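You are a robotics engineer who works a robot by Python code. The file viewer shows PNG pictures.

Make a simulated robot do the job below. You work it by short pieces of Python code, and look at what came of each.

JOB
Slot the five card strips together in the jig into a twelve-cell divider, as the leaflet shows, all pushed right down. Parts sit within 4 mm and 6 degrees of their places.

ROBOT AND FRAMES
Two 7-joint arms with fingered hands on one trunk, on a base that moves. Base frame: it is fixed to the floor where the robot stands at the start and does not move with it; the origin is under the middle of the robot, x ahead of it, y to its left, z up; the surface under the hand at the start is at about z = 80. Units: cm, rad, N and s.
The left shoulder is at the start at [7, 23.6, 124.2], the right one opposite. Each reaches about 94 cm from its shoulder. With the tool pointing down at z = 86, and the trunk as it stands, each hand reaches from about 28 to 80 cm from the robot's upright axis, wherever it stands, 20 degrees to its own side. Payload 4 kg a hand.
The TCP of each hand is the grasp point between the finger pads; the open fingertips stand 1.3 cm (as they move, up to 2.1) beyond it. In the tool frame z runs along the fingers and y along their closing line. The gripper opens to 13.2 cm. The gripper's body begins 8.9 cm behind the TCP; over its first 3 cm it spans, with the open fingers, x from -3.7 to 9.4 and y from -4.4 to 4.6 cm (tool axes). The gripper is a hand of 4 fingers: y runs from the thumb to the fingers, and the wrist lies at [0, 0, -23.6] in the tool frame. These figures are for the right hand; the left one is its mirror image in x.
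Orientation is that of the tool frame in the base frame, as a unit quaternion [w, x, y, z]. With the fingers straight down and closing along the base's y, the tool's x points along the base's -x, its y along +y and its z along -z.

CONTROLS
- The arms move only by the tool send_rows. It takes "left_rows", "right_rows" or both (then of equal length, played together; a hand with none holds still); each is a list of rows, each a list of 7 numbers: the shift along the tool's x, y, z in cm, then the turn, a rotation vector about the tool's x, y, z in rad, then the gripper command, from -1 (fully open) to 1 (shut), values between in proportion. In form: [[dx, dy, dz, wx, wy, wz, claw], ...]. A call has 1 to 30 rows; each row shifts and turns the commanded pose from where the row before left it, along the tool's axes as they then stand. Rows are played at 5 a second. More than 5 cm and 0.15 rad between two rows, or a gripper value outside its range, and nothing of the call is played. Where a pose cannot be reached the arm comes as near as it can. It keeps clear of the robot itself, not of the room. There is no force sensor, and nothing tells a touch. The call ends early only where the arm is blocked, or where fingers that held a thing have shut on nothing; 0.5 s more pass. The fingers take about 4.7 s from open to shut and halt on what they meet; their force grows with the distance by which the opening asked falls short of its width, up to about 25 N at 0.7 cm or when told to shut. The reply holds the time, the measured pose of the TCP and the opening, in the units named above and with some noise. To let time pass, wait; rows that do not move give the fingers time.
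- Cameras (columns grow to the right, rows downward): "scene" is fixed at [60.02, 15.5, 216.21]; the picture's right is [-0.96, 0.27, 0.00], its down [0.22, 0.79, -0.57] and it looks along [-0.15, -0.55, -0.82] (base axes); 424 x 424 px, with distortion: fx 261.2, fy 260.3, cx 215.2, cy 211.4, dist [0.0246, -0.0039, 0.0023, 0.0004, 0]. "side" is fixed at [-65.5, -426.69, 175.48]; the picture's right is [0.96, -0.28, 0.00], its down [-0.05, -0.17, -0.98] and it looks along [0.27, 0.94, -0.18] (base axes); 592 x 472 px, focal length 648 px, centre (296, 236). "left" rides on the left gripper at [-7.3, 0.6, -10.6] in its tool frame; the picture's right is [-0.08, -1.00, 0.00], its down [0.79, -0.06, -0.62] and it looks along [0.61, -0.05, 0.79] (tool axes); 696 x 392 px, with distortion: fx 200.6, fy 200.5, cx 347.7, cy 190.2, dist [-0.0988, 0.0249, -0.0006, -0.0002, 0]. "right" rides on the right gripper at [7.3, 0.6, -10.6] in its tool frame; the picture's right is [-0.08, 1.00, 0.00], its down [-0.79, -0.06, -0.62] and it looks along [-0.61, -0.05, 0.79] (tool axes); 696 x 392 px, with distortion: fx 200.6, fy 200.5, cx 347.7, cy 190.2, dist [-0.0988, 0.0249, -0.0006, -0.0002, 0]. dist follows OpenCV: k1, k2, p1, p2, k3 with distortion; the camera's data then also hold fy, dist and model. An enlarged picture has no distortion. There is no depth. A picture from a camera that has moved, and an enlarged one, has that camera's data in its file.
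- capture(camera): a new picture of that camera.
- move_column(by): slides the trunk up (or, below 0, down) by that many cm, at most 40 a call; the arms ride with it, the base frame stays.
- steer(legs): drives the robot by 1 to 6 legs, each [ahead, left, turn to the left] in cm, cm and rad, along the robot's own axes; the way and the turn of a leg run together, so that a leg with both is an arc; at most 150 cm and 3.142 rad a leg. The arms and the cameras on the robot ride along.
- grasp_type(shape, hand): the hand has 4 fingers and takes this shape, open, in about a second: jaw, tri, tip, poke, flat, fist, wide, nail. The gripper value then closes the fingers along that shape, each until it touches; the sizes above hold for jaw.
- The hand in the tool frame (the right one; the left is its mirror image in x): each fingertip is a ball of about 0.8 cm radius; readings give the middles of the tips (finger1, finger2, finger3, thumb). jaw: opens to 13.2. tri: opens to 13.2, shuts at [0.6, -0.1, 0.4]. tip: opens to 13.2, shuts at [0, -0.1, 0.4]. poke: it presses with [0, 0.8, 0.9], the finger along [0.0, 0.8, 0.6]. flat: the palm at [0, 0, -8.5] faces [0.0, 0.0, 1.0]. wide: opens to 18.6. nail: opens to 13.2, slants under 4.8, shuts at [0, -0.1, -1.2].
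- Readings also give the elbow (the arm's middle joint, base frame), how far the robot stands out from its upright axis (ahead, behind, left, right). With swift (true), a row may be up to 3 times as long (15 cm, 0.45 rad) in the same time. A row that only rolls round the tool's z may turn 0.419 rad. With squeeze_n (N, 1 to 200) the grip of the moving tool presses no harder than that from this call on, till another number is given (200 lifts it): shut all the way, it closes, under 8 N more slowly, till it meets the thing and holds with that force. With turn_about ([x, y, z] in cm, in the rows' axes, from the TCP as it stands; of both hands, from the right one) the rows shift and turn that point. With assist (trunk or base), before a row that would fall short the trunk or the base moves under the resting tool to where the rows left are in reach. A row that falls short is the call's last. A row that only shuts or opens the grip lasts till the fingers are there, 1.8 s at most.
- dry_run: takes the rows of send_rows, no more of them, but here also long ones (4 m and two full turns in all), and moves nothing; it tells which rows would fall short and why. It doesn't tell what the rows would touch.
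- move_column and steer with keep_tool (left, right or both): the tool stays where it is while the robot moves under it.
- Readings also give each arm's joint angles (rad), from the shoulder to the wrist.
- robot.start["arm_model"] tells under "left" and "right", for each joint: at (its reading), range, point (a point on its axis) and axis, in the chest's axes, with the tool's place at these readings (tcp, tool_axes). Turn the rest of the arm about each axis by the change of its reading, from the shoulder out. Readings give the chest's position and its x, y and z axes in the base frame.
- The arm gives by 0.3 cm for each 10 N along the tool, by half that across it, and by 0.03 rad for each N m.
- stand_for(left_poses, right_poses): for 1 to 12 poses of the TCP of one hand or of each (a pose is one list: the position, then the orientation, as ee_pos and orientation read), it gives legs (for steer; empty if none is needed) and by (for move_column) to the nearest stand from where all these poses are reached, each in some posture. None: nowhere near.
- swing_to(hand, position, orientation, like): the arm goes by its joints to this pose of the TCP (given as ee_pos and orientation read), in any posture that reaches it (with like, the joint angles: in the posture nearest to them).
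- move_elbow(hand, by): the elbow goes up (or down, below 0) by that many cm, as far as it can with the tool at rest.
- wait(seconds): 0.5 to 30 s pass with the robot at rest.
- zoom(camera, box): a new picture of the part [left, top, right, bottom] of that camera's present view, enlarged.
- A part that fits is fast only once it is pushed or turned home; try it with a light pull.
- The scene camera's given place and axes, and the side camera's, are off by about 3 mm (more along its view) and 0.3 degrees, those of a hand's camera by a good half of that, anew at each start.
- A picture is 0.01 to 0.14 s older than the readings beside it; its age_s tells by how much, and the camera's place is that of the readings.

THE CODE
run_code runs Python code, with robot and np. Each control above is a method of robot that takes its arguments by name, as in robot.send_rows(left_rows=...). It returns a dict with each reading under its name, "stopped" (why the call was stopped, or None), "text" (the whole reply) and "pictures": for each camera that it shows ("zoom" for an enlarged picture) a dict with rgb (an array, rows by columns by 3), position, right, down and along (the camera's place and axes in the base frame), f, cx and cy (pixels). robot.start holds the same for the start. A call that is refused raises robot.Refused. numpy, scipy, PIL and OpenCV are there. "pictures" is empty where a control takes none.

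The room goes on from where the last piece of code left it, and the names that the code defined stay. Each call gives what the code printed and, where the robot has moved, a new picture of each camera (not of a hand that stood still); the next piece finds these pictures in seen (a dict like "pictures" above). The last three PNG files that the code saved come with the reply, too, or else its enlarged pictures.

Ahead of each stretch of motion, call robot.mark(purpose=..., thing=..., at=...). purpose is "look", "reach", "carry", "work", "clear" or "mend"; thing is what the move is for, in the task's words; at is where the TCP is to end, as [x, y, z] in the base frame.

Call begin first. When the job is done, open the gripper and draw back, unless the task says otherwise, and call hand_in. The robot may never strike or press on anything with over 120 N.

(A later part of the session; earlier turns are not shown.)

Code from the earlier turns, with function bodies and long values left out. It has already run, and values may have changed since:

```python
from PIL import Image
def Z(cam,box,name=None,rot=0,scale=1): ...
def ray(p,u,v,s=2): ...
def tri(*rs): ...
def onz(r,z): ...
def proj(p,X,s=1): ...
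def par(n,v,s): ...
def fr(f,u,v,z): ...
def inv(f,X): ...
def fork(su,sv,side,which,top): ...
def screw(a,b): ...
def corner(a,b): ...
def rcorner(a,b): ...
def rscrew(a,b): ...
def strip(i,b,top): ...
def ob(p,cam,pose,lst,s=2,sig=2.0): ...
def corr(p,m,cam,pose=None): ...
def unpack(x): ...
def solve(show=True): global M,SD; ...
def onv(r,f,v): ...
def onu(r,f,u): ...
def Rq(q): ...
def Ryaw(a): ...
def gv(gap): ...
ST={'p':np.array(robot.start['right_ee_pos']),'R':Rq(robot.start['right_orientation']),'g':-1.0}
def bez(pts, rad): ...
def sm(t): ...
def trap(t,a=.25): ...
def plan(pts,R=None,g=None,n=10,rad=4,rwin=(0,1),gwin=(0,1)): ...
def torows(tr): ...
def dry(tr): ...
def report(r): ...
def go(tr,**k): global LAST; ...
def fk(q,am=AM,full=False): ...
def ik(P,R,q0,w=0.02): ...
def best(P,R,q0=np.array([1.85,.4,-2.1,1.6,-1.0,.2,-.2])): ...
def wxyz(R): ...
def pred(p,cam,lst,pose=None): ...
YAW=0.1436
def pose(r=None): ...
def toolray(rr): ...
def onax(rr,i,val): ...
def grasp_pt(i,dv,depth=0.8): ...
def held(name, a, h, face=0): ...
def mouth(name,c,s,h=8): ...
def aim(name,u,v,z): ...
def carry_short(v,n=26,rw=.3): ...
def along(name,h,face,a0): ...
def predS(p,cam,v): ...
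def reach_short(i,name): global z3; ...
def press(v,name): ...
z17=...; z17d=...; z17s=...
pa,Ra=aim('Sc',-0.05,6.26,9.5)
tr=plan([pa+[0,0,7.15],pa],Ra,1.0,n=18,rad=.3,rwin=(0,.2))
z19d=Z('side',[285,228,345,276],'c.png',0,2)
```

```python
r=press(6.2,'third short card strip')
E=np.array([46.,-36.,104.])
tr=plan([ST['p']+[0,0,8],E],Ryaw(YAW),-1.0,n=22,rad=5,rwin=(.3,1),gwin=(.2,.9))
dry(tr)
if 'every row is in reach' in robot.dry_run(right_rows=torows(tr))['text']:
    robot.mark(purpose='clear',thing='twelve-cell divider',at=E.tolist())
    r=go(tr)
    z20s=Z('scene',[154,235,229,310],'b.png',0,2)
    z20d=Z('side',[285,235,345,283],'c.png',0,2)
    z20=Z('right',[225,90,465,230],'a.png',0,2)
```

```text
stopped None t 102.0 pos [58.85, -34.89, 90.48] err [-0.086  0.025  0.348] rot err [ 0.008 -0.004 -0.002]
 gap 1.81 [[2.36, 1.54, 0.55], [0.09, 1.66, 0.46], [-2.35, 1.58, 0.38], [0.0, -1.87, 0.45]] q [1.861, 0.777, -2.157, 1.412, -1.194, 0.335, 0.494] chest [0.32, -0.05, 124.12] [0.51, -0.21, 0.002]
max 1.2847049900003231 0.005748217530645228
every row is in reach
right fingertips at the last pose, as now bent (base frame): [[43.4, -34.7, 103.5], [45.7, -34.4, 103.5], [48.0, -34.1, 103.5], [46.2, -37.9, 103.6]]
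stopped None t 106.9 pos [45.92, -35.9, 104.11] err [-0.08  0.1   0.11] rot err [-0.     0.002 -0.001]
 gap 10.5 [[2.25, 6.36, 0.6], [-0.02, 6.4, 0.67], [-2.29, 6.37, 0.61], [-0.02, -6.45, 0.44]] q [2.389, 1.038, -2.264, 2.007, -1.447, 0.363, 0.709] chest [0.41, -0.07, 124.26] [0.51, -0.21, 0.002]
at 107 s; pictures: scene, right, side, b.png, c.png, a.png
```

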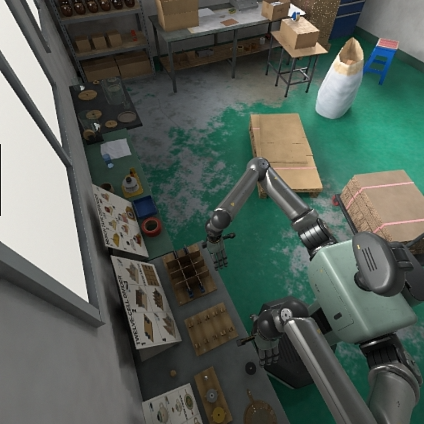

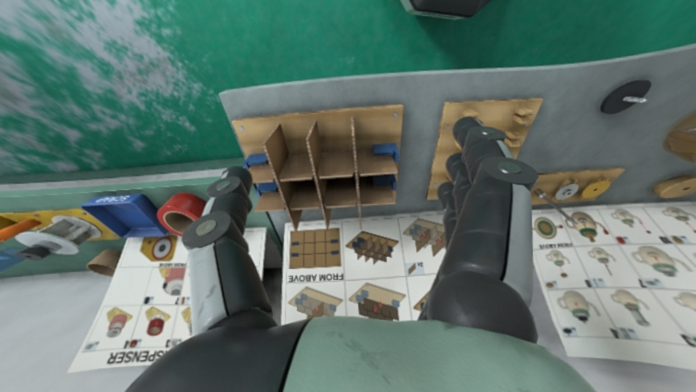

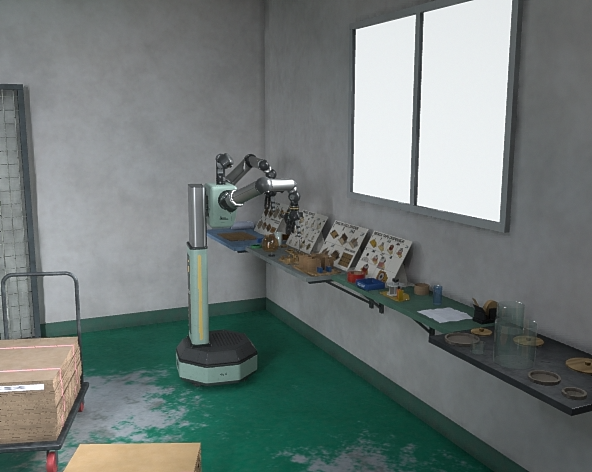

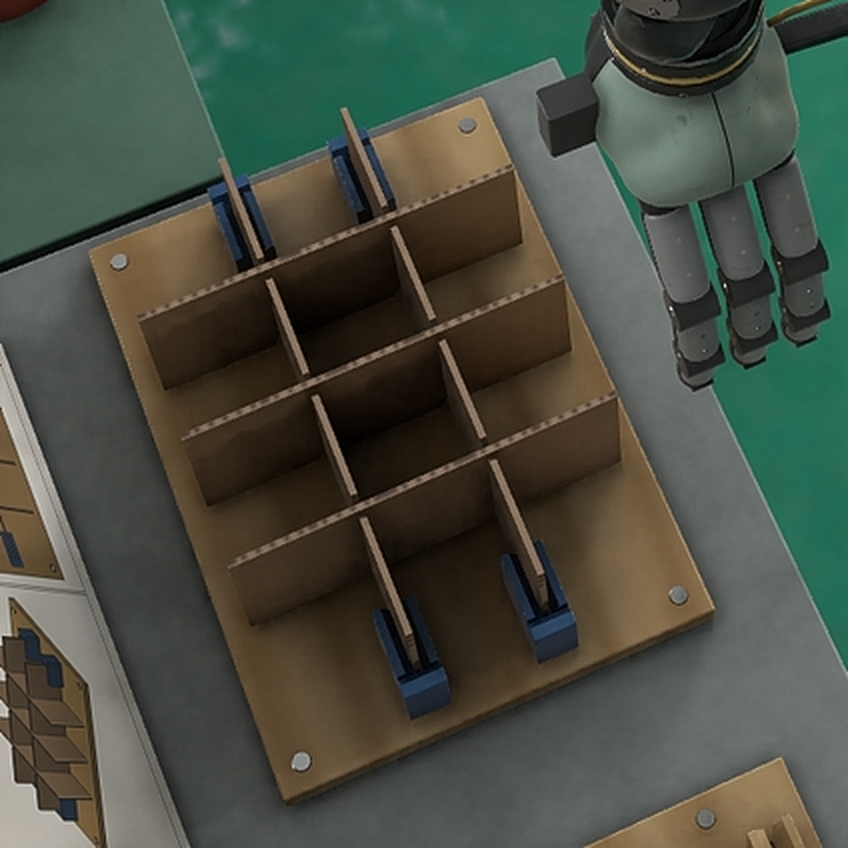

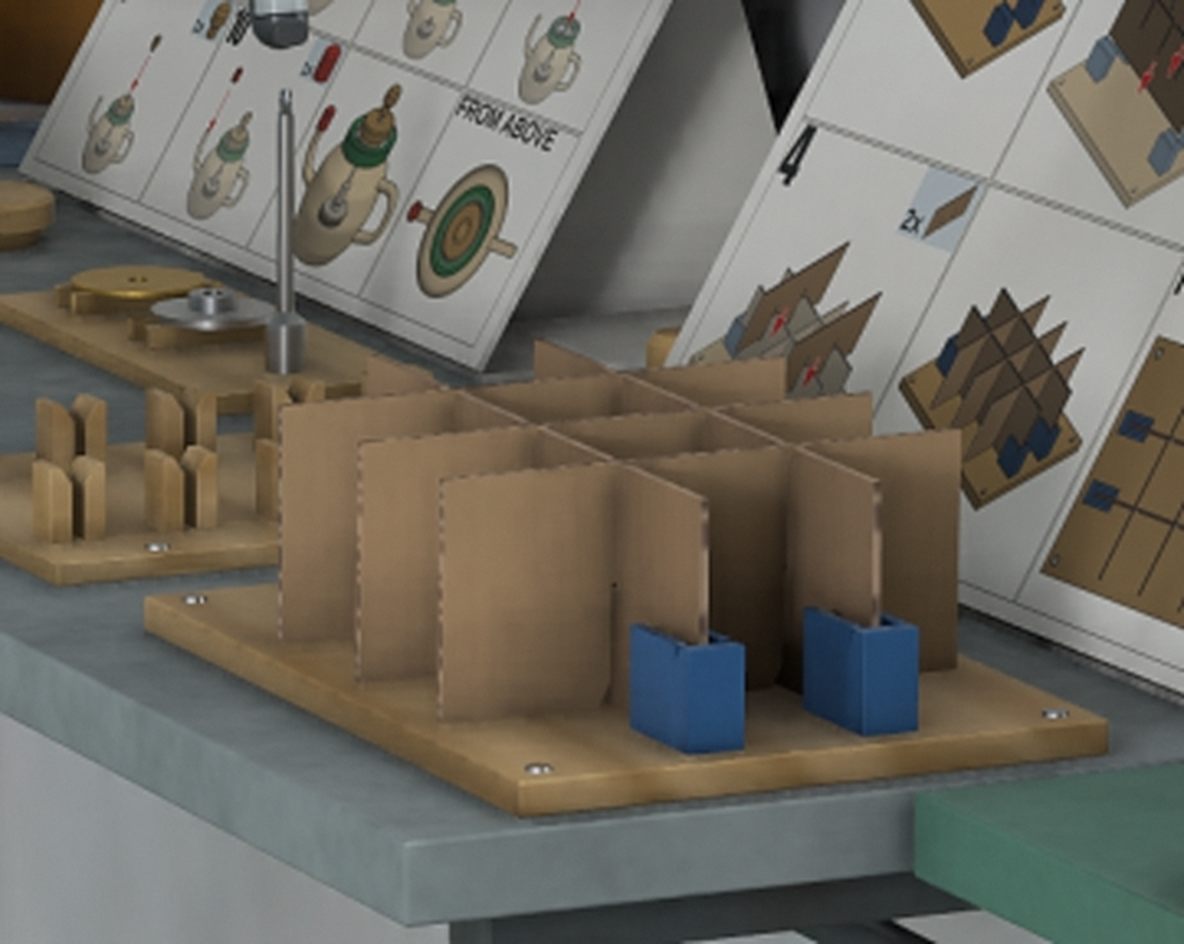

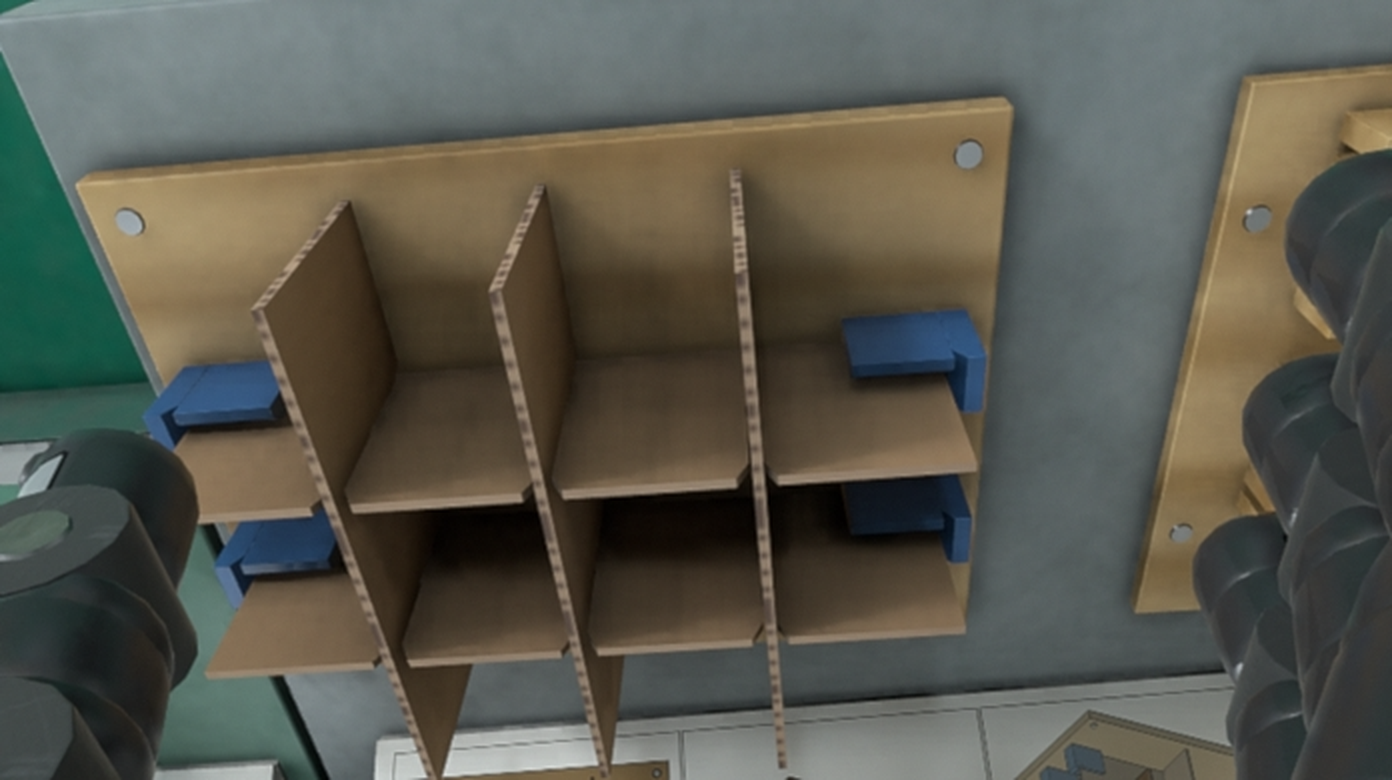

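```python
qs,qd=corr(z20s,M,'cs'),corr(z20d,M,'cd')
for n,want,a,b in [('near long R',(-3.1,-12.4,8),(343,108),(705,497)),('near long L',(-3.1,12.4,8),(541,573),(370,354)),('far long R',(3.1,-12.4,8),(222,158),(877,482)),('far long L',(3.1,12.4,8),(409,633),(539,339)),
 ('right short near',(-9.3,-6.2,8),(513,167),(442,480)),('right short far',(9.3,-6.2,8),(138,319),(959,430)),('mid near',(-9.3,0,8),(563,278),(361,442)),('mid far',(9.3,0,8),(180,438),(871,393)),('left near',(-9.3,6.2,8),(616,393),(281,406)),('left far',(9.3,6.2,8),(228,566),(785,357)),
 ('right near low',(-9.3,-6.2,0),(522,241),(440,721)),('mid near low',(-9.3,0,0),(571,348),(358,682)),('left near low',(-9.3,6.2,0),(621,458),(280,642))]:
    X,e=tri(ray(qs,*a),ray(qd,*b));print(n,((inv(M['j'],X)-want)*10).round(1),'mm')
s0=robot.start['pictures'];s1=robot.capture(camera='scene')
print(s1.get('right_finger_gap'))
Image.fromarray(np.hstack([s0['scene']['rgb'][130:,60:300],s1['pictures']['scene']['rgb'][130:,60:300]])).resize((1440,882),Image.LANCZOS).save('a.png')
```

```text
near long R [ 0.7 -0.9  0.5] mm
near long L [-0.2 -1.   0. ] mm
far long R [ 0.2  0.1 -0.3] mm
far long L [ 0.2 -0.3 -0.3] mm
right short near [-0.2 -1.2 -0.6] mm
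right short far [-0.1 -0.3 -0.8] mm
mid near [ 0.1 -1.3 -0.3] mm
mid far [ 0.1  0.1 -0.4] mm
left near [-0.2 -1.8 -0.2] mm
left far [ 0.1  1.8 -0.5] mm
right near low [-0.   0.2  0.2] mm
mid near low [-0.4 -0.2 -0.1] mm
left near low [-0.5 -1.3  0.4] mm
None
at 107 s; pictures: a.png
```

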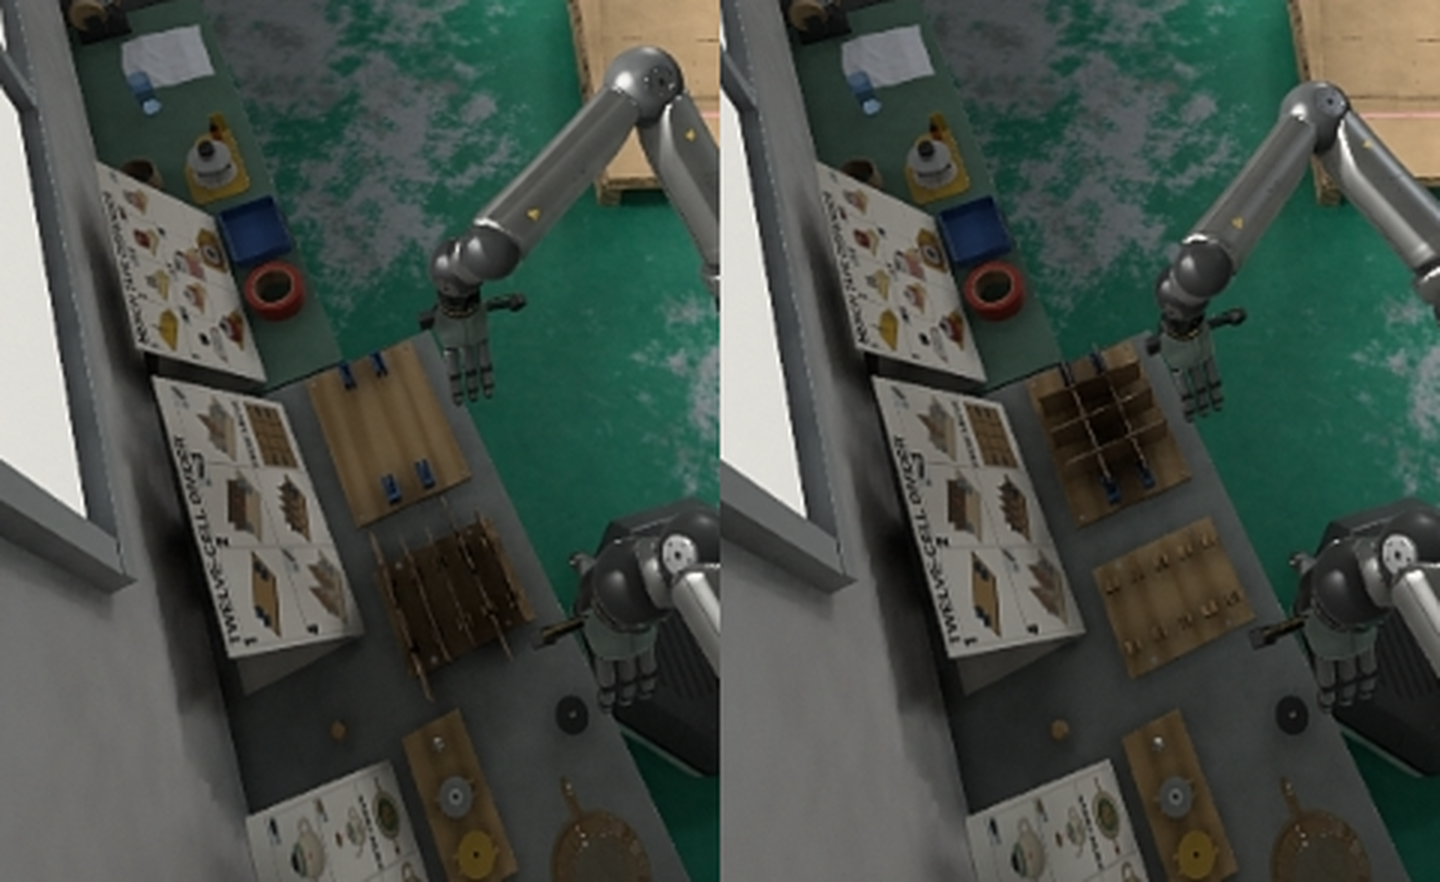

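Request:
hand_in()

```text
Handed in.
```

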